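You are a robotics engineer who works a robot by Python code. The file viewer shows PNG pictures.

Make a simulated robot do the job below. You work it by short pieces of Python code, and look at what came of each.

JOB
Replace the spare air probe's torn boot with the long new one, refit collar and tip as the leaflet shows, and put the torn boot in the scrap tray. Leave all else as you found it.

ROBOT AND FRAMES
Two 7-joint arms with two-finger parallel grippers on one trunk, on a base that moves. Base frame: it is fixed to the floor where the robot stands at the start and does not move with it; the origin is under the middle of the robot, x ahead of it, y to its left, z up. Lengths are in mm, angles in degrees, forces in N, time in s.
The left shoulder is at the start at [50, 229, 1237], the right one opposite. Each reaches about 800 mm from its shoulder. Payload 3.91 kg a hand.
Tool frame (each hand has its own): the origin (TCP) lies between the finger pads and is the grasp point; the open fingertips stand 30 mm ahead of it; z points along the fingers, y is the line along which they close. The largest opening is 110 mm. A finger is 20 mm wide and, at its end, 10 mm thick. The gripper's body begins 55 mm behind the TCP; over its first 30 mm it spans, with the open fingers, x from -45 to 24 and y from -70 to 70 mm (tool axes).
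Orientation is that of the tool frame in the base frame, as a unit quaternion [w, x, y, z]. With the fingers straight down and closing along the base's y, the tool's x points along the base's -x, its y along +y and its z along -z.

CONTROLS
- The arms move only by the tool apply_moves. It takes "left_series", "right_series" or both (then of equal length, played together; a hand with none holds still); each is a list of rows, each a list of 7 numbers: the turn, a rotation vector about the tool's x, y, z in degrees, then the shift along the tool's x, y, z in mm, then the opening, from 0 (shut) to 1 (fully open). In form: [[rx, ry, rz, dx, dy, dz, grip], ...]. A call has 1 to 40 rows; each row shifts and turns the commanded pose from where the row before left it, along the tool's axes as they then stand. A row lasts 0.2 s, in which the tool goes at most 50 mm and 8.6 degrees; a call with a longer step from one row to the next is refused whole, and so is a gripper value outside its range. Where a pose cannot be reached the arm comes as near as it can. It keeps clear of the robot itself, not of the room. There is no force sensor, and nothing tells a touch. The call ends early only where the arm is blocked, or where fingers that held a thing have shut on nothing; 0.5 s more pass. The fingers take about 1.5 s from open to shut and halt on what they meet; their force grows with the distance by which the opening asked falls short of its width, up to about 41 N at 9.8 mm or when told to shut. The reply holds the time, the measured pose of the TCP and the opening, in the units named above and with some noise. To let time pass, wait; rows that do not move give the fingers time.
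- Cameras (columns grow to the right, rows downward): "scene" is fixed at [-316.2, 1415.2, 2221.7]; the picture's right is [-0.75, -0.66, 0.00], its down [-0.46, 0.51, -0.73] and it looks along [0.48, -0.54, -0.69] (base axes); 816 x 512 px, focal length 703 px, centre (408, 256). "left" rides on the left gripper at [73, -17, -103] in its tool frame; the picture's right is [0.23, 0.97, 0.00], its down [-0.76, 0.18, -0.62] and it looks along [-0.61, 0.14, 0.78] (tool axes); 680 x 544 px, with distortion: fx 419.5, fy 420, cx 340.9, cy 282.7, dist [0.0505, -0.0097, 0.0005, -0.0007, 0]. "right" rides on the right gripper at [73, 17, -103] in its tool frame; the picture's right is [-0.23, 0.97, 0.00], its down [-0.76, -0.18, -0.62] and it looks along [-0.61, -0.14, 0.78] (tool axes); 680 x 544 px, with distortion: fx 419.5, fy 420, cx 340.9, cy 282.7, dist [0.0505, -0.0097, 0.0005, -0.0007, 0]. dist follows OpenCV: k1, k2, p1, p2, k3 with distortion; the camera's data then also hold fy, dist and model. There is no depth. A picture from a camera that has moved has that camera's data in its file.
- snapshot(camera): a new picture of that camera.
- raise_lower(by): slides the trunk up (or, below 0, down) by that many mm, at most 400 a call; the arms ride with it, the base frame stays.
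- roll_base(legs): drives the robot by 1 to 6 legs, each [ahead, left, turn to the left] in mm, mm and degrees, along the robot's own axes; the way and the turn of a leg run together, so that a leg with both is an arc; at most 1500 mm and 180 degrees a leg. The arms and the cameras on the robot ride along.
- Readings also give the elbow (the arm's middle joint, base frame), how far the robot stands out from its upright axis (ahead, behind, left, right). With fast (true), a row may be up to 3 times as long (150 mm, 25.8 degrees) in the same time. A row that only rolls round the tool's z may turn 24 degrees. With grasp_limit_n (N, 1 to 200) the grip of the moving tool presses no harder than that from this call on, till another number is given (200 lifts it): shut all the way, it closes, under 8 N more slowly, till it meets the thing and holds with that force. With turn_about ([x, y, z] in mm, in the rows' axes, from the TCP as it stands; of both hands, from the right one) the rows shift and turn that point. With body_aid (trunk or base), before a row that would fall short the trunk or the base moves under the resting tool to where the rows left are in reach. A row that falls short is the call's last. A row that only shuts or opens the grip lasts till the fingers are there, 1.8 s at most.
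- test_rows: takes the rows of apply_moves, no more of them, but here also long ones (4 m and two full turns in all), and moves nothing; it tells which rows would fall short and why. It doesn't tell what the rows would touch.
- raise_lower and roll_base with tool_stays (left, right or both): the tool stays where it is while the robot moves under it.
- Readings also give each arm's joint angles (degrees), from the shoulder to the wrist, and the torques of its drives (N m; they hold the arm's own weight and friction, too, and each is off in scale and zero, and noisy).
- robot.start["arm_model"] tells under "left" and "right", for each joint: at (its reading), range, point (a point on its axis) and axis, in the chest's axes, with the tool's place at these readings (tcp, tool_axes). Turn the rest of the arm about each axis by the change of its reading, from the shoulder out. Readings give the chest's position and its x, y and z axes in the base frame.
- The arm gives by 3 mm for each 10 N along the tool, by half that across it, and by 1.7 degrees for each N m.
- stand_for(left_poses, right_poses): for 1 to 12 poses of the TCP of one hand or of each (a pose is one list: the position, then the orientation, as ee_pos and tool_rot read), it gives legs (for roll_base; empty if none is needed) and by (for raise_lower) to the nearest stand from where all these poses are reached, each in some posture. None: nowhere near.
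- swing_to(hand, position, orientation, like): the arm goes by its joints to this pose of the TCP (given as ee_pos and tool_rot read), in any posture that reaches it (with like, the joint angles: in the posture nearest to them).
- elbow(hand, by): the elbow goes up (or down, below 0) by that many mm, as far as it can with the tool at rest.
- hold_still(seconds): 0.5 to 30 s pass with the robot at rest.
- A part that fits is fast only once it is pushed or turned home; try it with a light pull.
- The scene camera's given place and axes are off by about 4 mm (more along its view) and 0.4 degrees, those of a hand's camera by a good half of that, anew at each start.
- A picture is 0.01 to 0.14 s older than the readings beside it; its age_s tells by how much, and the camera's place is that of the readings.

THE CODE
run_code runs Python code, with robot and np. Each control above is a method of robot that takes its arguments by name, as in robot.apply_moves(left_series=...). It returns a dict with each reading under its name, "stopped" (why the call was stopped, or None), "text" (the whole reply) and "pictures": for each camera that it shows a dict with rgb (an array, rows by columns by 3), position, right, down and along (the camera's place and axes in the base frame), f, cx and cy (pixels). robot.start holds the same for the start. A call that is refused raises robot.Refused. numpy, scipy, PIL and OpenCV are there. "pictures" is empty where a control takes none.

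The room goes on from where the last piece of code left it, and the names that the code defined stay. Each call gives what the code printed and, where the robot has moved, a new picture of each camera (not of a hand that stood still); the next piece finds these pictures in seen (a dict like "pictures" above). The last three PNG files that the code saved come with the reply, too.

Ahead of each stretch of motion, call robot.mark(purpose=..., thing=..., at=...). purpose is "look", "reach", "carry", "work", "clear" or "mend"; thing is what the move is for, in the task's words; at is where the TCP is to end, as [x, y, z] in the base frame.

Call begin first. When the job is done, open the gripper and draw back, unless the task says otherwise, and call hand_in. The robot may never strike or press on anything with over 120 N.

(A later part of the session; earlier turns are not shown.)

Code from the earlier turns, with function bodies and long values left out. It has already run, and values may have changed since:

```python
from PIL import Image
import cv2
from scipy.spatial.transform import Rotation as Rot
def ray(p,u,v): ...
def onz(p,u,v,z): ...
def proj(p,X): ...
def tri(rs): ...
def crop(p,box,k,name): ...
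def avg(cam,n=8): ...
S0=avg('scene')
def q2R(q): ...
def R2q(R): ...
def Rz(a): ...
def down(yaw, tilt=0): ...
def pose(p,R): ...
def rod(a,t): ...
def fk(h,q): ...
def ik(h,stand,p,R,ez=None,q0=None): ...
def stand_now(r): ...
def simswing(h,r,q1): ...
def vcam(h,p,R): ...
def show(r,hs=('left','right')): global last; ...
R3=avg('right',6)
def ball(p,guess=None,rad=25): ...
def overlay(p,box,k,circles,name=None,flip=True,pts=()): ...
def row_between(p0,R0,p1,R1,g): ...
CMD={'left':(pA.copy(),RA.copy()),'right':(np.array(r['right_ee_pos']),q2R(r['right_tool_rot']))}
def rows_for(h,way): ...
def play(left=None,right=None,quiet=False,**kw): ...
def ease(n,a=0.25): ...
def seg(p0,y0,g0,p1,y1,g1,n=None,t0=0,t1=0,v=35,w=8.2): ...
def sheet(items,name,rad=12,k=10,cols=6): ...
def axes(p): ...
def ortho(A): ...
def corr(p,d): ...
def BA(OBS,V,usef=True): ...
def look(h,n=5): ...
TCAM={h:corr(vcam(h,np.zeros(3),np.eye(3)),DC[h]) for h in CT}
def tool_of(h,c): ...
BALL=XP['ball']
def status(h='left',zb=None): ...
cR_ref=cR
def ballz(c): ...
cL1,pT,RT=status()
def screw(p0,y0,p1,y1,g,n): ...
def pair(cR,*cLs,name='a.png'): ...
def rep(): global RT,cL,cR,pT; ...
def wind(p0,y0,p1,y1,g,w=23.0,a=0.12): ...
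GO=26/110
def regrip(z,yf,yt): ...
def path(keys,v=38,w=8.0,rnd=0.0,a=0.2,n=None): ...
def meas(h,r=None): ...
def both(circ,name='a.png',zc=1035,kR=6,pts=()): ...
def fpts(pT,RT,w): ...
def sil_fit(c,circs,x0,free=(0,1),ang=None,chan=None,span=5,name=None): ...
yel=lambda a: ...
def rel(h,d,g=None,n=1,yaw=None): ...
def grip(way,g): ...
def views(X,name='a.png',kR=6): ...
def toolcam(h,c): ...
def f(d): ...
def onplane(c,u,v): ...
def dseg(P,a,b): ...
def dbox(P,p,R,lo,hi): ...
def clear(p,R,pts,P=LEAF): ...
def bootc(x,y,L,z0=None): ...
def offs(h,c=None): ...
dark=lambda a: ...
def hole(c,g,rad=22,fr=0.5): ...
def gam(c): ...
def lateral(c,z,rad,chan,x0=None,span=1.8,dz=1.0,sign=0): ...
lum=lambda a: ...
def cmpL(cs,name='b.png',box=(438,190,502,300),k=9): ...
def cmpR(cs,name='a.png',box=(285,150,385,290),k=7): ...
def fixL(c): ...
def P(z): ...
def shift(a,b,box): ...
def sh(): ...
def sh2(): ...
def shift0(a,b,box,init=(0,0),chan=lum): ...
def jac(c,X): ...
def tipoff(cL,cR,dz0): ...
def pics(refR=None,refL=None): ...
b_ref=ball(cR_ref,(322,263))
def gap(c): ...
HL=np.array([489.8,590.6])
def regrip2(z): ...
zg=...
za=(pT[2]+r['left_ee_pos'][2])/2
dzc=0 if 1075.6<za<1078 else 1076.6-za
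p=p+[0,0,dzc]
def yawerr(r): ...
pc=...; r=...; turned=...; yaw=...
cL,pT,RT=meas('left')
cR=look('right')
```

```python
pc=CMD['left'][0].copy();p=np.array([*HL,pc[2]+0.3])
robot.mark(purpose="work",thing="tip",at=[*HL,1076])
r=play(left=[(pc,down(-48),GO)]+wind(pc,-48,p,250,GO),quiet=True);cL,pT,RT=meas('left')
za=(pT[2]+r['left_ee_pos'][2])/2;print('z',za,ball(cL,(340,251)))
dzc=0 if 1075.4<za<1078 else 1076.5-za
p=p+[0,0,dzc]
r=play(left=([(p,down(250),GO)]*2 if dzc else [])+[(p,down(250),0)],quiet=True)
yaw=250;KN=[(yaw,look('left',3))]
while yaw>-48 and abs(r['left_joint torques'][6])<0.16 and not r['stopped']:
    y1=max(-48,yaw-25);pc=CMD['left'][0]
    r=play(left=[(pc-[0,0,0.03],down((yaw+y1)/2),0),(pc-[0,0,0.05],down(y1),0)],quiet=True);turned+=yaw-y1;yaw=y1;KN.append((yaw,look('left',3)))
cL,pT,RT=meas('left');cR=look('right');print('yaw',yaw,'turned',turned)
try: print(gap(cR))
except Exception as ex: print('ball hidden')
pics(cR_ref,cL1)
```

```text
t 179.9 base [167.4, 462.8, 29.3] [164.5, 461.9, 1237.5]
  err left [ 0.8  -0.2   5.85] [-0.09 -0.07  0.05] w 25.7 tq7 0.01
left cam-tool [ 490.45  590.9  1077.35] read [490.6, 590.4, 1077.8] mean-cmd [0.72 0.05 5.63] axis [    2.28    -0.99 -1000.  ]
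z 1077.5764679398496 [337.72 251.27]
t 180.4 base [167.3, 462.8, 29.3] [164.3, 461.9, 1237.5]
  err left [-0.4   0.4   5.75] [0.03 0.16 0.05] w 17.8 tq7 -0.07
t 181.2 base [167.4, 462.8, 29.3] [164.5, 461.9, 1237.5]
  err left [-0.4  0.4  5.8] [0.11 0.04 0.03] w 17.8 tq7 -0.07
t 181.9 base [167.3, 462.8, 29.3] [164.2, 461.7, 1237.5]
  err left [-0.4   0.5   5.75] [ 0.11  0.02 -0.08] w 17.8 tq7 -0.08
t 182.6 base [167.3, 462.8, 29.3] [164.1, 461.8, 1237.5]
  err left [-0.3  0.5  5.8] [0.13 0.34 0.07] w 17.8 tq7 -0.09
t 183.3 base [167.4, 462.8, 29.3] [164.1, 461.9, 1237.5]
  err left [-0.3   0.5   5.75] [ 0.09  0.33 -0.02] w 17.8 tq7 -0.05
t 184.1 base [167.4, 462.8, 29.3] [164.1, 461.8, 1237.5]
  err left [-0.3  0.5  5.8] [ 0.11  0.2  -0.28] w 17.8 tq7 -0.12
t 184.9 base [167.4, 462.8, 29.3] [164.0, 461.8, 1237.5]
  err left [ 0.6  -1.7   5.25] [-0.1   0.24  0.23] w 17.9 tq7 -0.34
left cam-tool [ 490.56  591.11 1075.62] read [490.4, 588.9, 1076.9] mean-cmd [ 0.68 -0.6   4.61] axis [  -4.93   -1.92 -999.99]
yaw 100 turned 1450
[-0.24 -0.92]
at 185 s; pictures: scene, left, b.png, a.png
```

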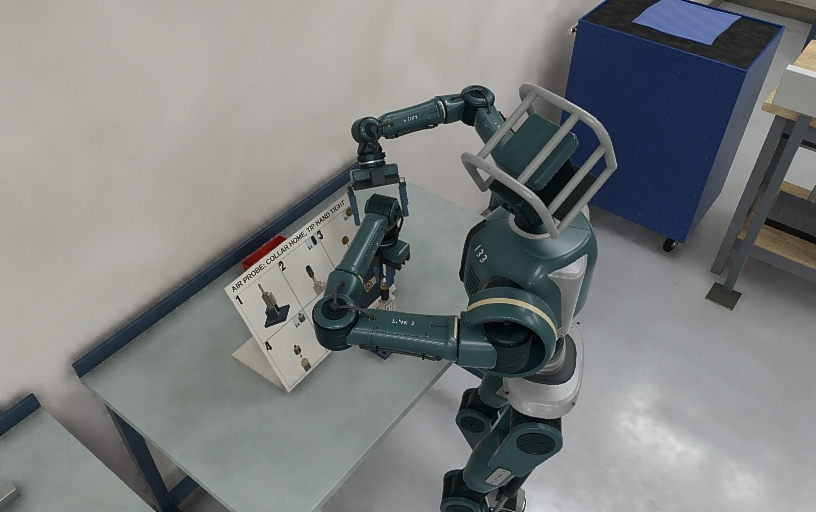

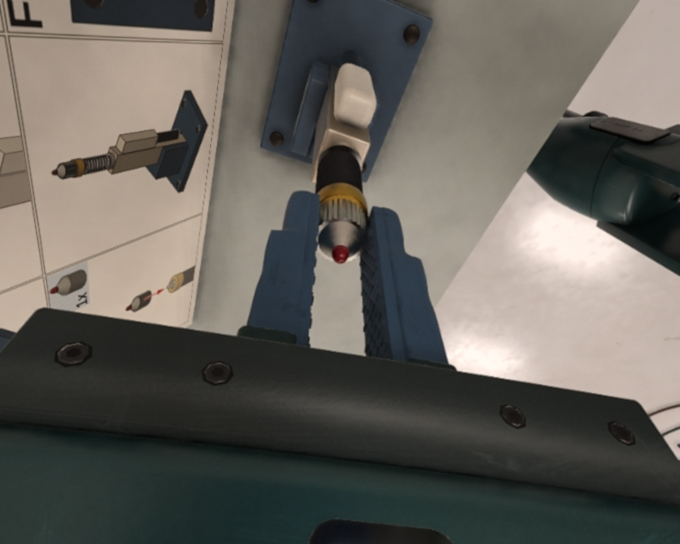

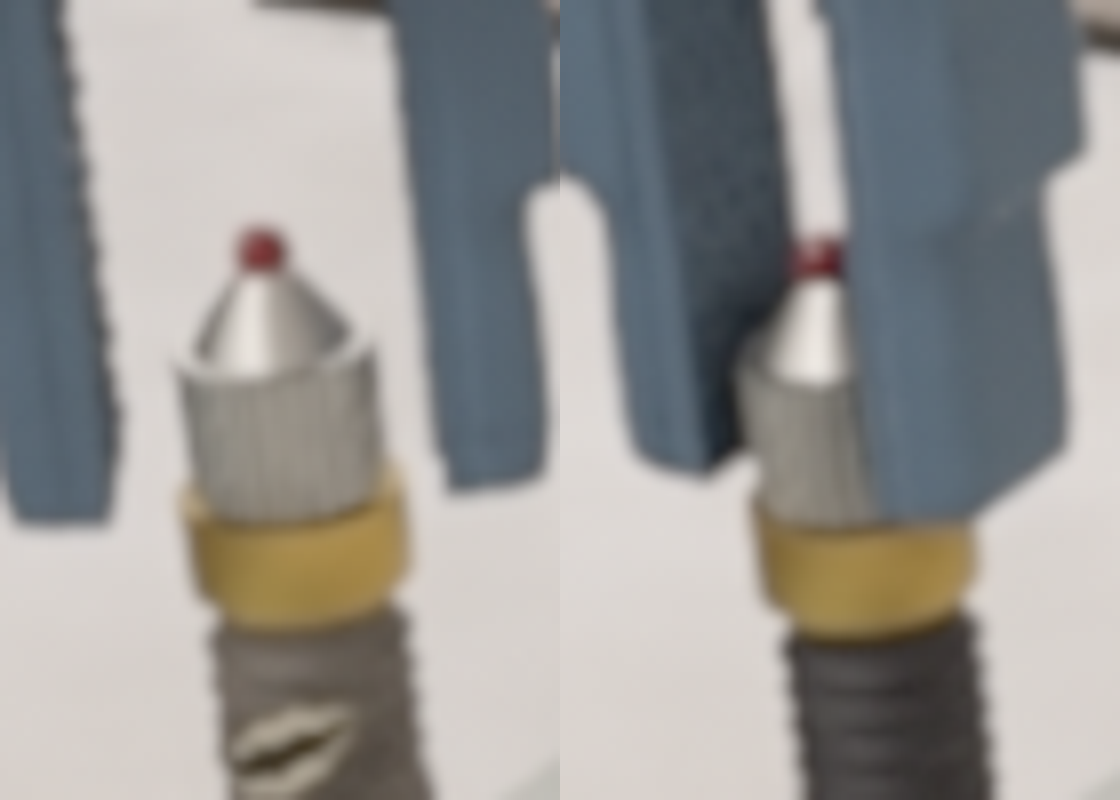

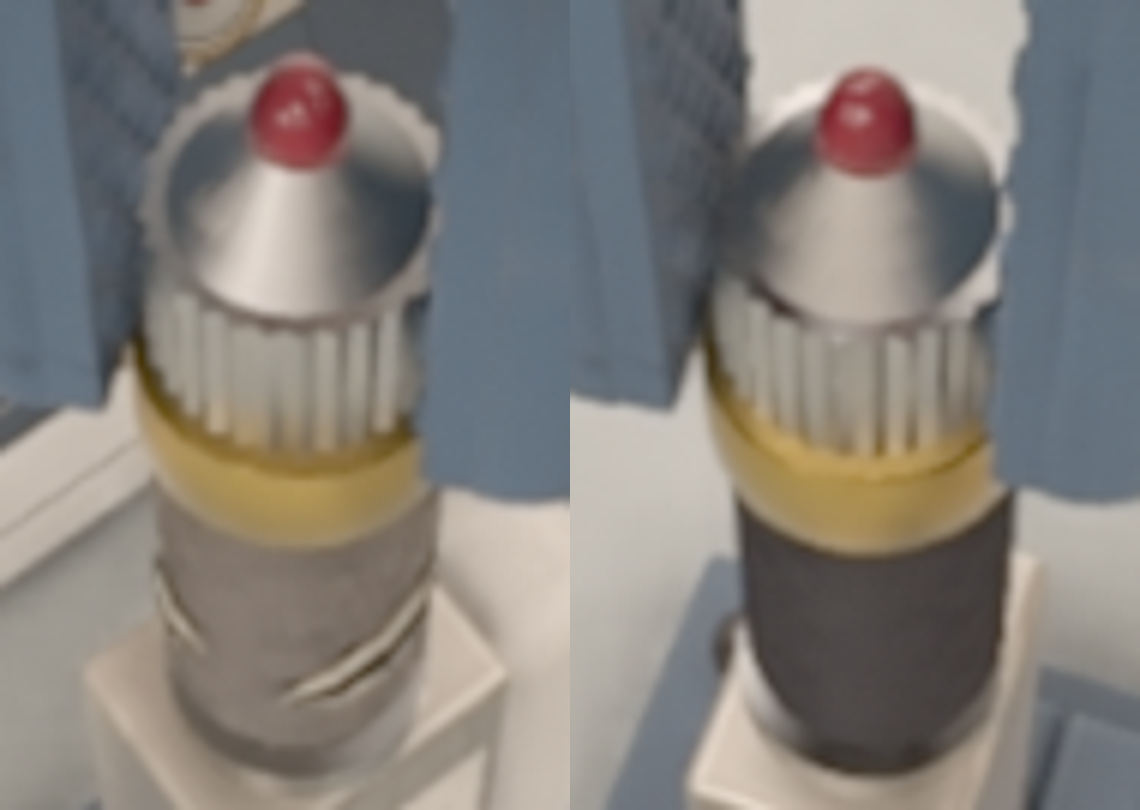

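```python
pc=CMD['left'][0]
r=play(left=[(pc,down(96.5),0),(pc,down(93),0)]);yaw=93;KN.append((yaw,look('left',5)));cL=KN[-1][1];cR=look('right')
rows_=[]
for yw,c in KN[-5:]:
    b=ball(c,(340,252));X=onz(TCAM['left'],*b,11)
    th=np.radians(np.arange(-75,50,0.125));zz=np.linspace(20.5,33,100)
    Pp=np.stack([(X[0]+9.2*np.cos(th))[None]+0*zz[:,None],(X[1]+9.2*np.sin(th))[None]+0*zz[:,None],zz[:,None]+0*th[None]],2)
    uv=proj(TCAM['left'],Pp.reshape(-1,3)).reshape(100,-1,2).astype(np.float32)
    t=cv2.remap(np.float32(gam(c)['rgb']),uv[...,0],uv[...,1],cv2.INTER_CUBIC).clip(0,255).astype(np.uint8);cv2.putText(t,str(yw),(5,20),0,0.7,(255,0,0),2);rows_.append(t);print(yw,b)
Image.fromarray(np.vstack(rows_)).save('a.png')
```

```text
left [490.3, 588.9, 1076.9] yaw 93.2 z [   -1.     1. -1000.] w 17.9 q [89.3, 7.6, -84.0, 104.0, -89.1, 96.2, -19.5] tq [12.81, 1.49, 5.86, 0.34, -0.39, 0.31, -0.23] el [355.4, 856.7, 1236.3]
t 185.6 base [167.4, 462.8, 29.3] [164.2, 461.6, 1237.5]
  err left [ 0.5  -1.7   5.25] [0.08 0.08 0.24] w 17.9 tq7 -0.23
175 [340.21 251.78]
150 [340.44 251.83]
125 [340.72 251.87]
100 [340.04 253.32]
93 [340.06 253.36]
at 186 s; pictures: scene, left, a.png
```

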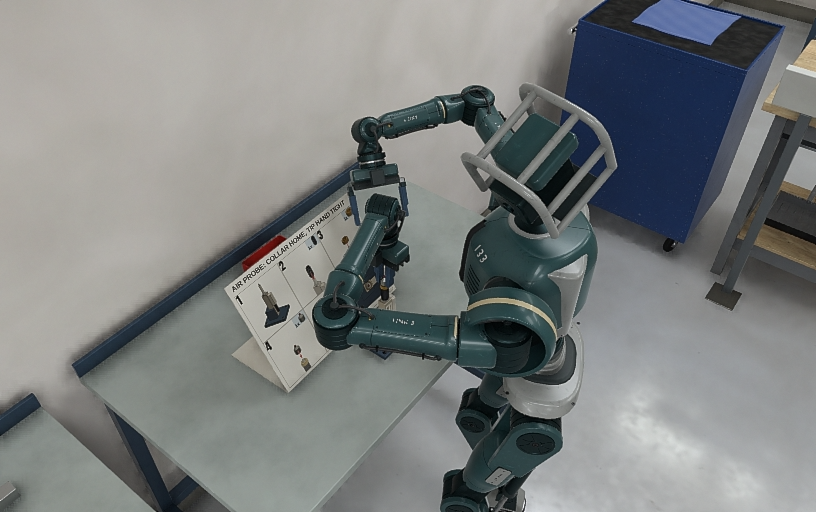

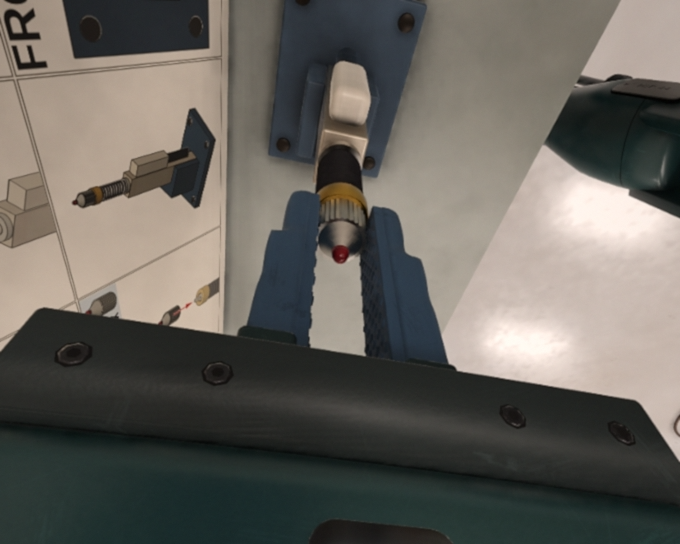

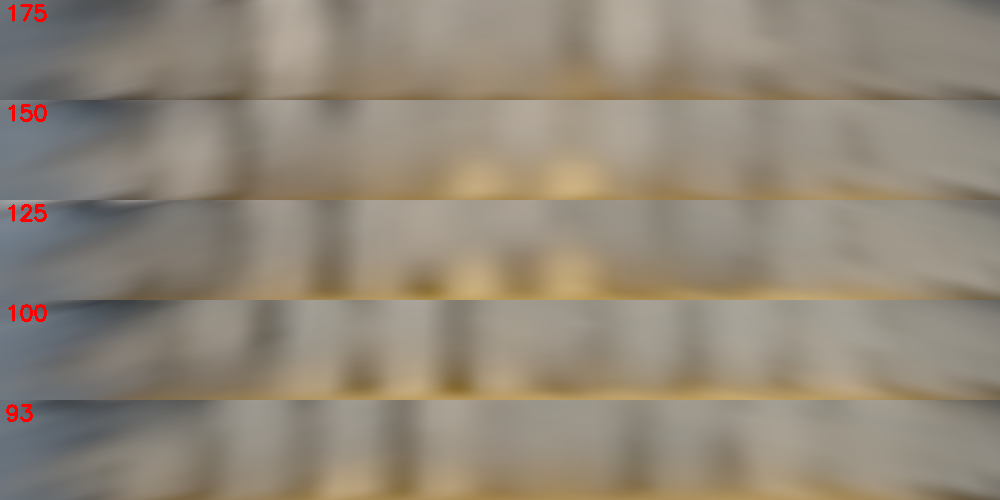

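```python
pc=CMD['left'][0].copy()
r=play(left=[(pc+[0,0,1],down(93),0),(pc+[0,0,1.8],down(93),0)]);cR=look('right');print(gap(cR))
tq=r['left_joint torques'];print('pull torque',tq[0]+tq[2])
assert tq[0]+tq[2]>20
END=(400,735,1150,93,0,1)
robot.mark(purpose="clear",thing="tip",at=list(END[:3]))
g=32/110
way=[(pc,down(93),0),(pc,down(93),g)]+path([(*pc,93,0,g),(pc[0],pc[1],1140,93,0,0.5),END],rnd=25,v=34)
print(robot.test_rows(left_series=rows_for('left',way))['text'])
r=play(left=way);cR=look('right',8);cL=look('left');SE=avg('scene',6)
print('gap',gap(cR))
Image.fromarray(np.hstack([overlay(gam(c),(280,150,360,280),8,[]) for c in (R3,cR)])).save('a.png')
for nm,box in (('tray',(236,230,290,272)),('leaflet',(225,275,280,330)),('stand',(352,320,420,364))): print(nm,shift0(S0,SE,box))
Image.fromarray(np.hstack([overlay(c,(215,170,445,400),4,[],flip=False) for c in (S0,SE)])).save('b.png')
```

```text
left [490.3, 589.0, 1076.9] yaw 93.1 z [   -4.     1. -1000.] w 17.9 q [89.3, 7.7, -83.9, 104.1, -89.0, 96.2, -19.6] tq [15.05, 1.44, 7.01, -0.03, -0.31, 0.5, -0.22] el [355.4, 856.7, 1236.3]
t 186.1 base [167.4, 462.8, 29.3] [164.5, 461.7, 1237.4]
  err left [ 0.5  -1.6   3.45] [0.07 0.25 0.08] w 17.9 tq7 -0.22
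[ 0.41 -1.74]
pull torque 22.060000000000002
every row is in reach
left [402.0, 736.3, 1154.9] yaw 92.9 z [    3.    -6. -1000.] w 109.9 q [98.1, 40.1, -76.3, 122.9, -74.1, 101.9, -30.9] tq [11.09, -0.27, 4.83, -0.56, 0.1, 0.15, -0.05] el [224.5, 970.0, 1276.8]
t 188.7 base [167.4, 462.8, 29.3] [164.6, 461.9, 1237.2]
  err left [2.  1.3 4.9] [-0.32 -0.17 -0.08] w 109.9 tq7 -0.05
gap [-0.23  0.04]
tray [-0.06 -0.02]
leaflet [-0.02 -0.03]
stand [ 0.28 -0.26]
at 189 s; pictures: scene, left, a.png, b.png
```

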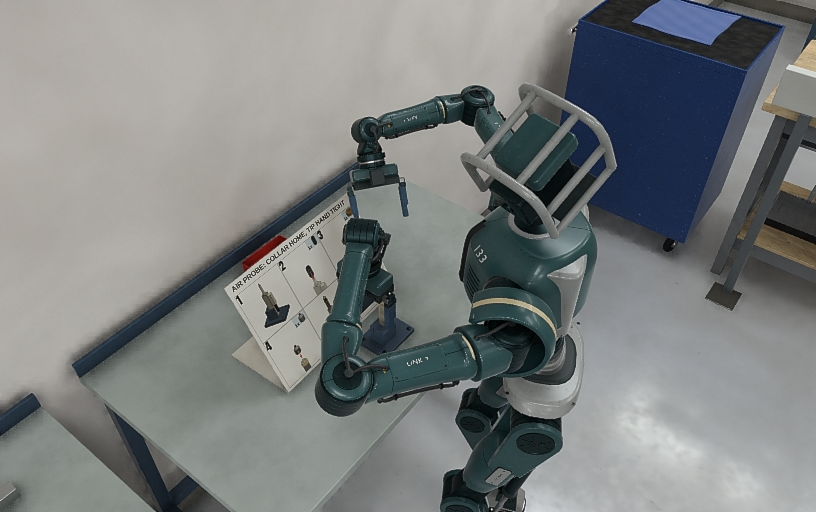

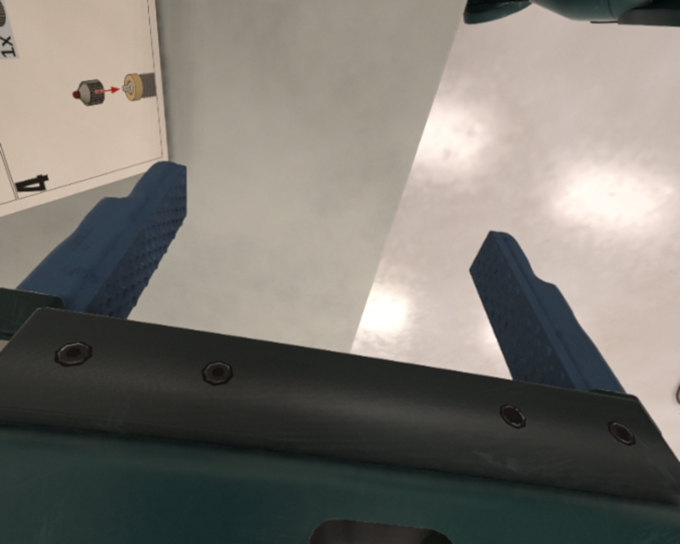

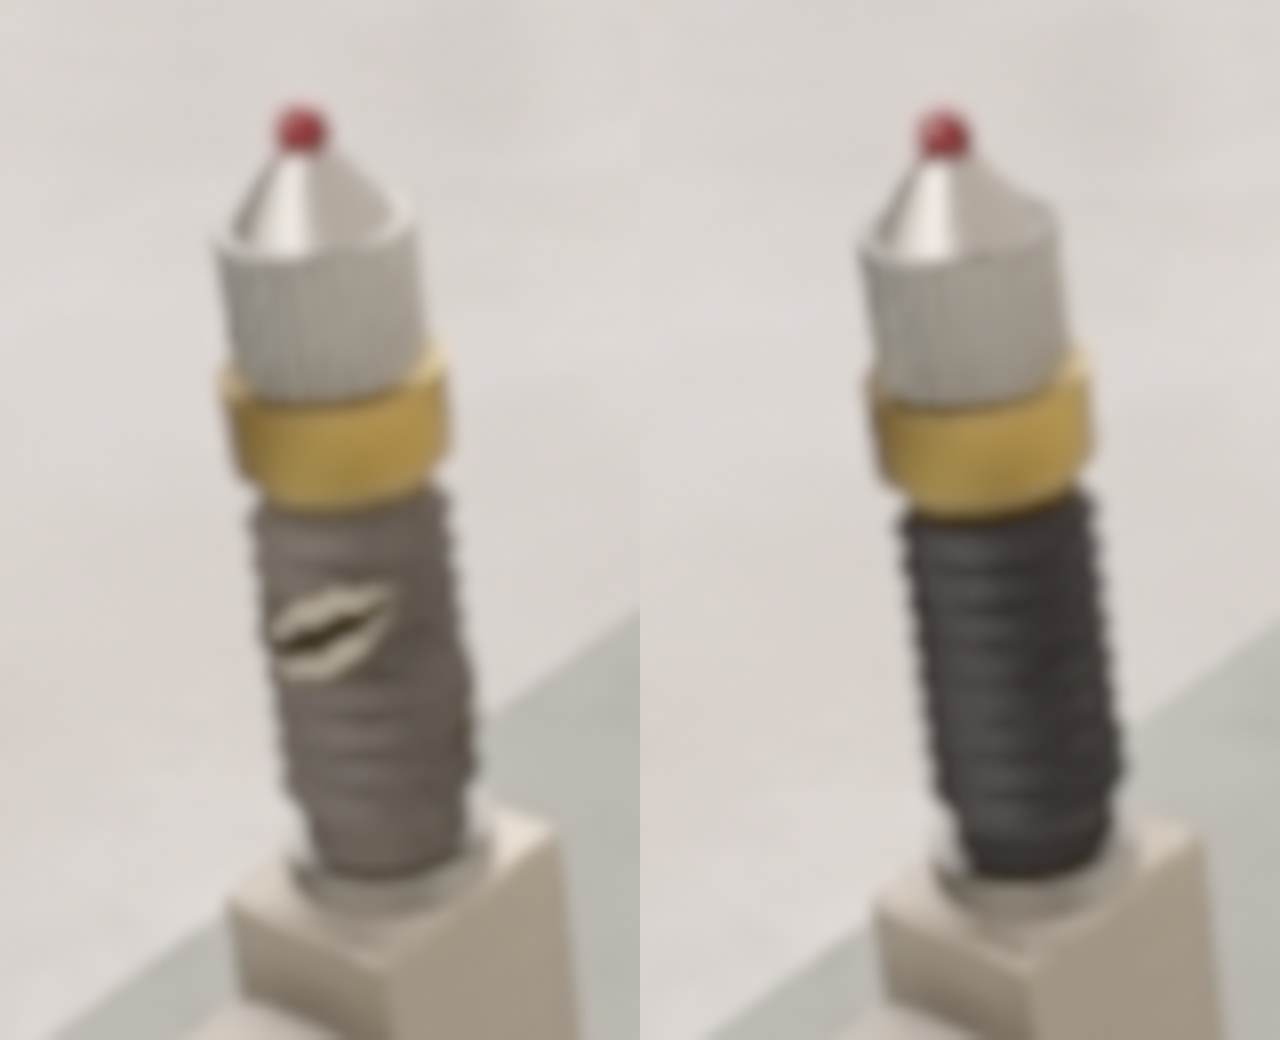

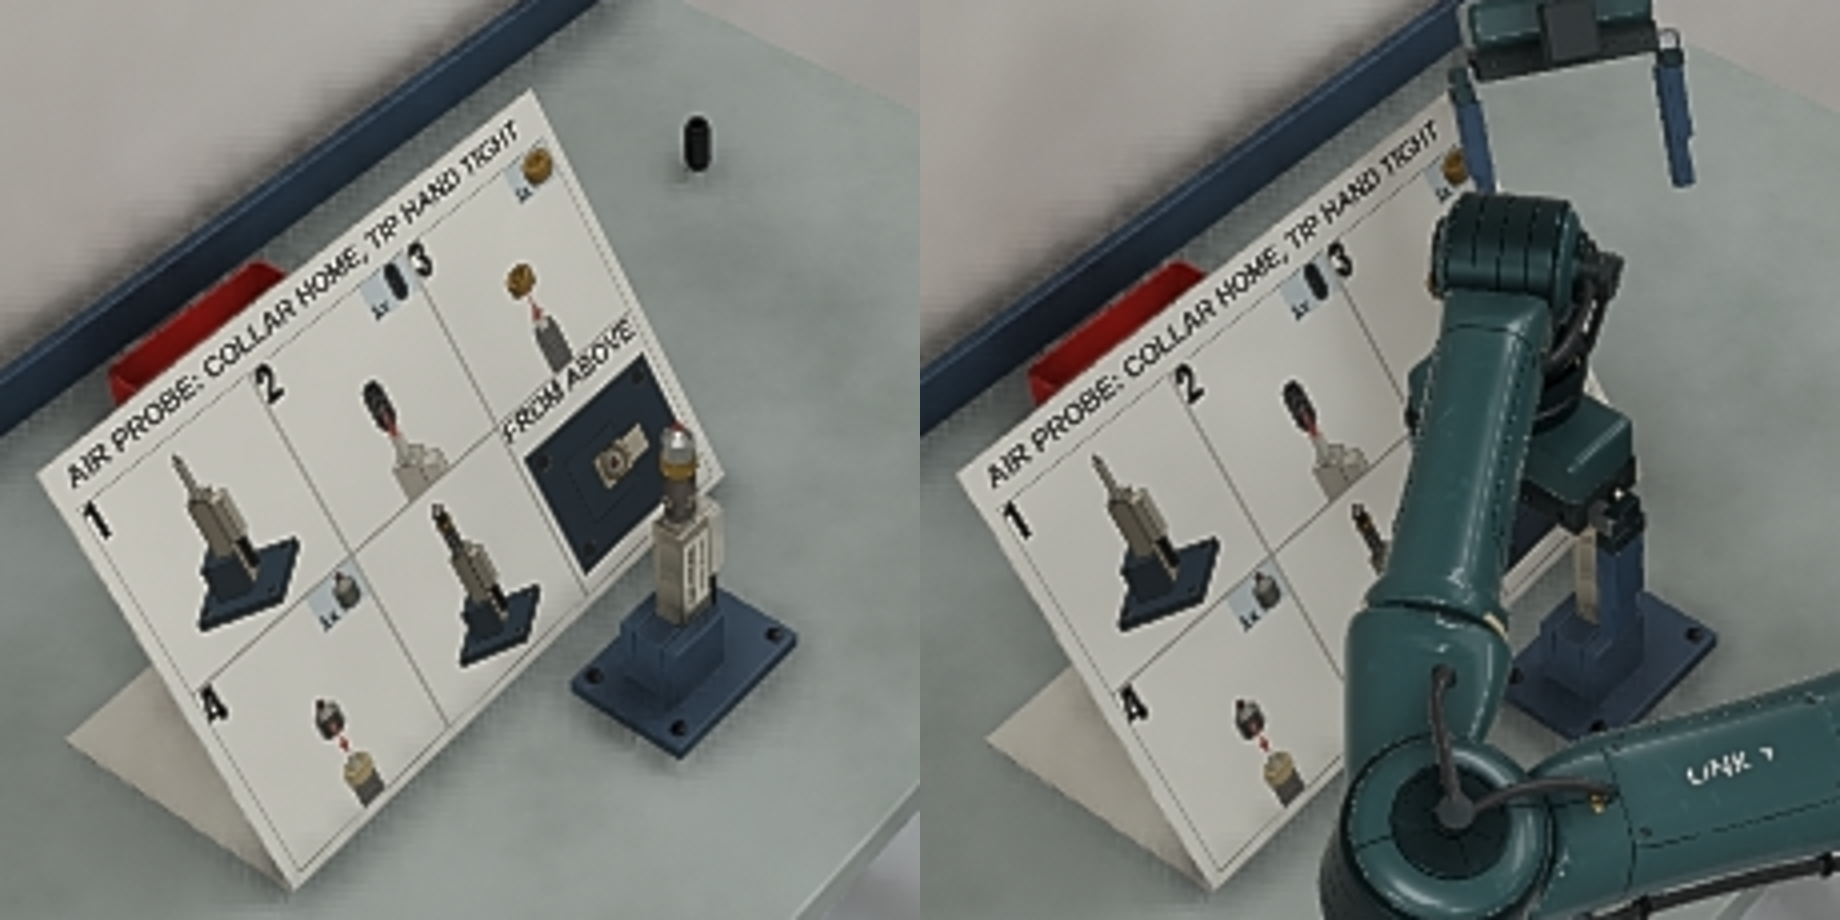

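Request:
hand_in()

```text
Handed in.
```

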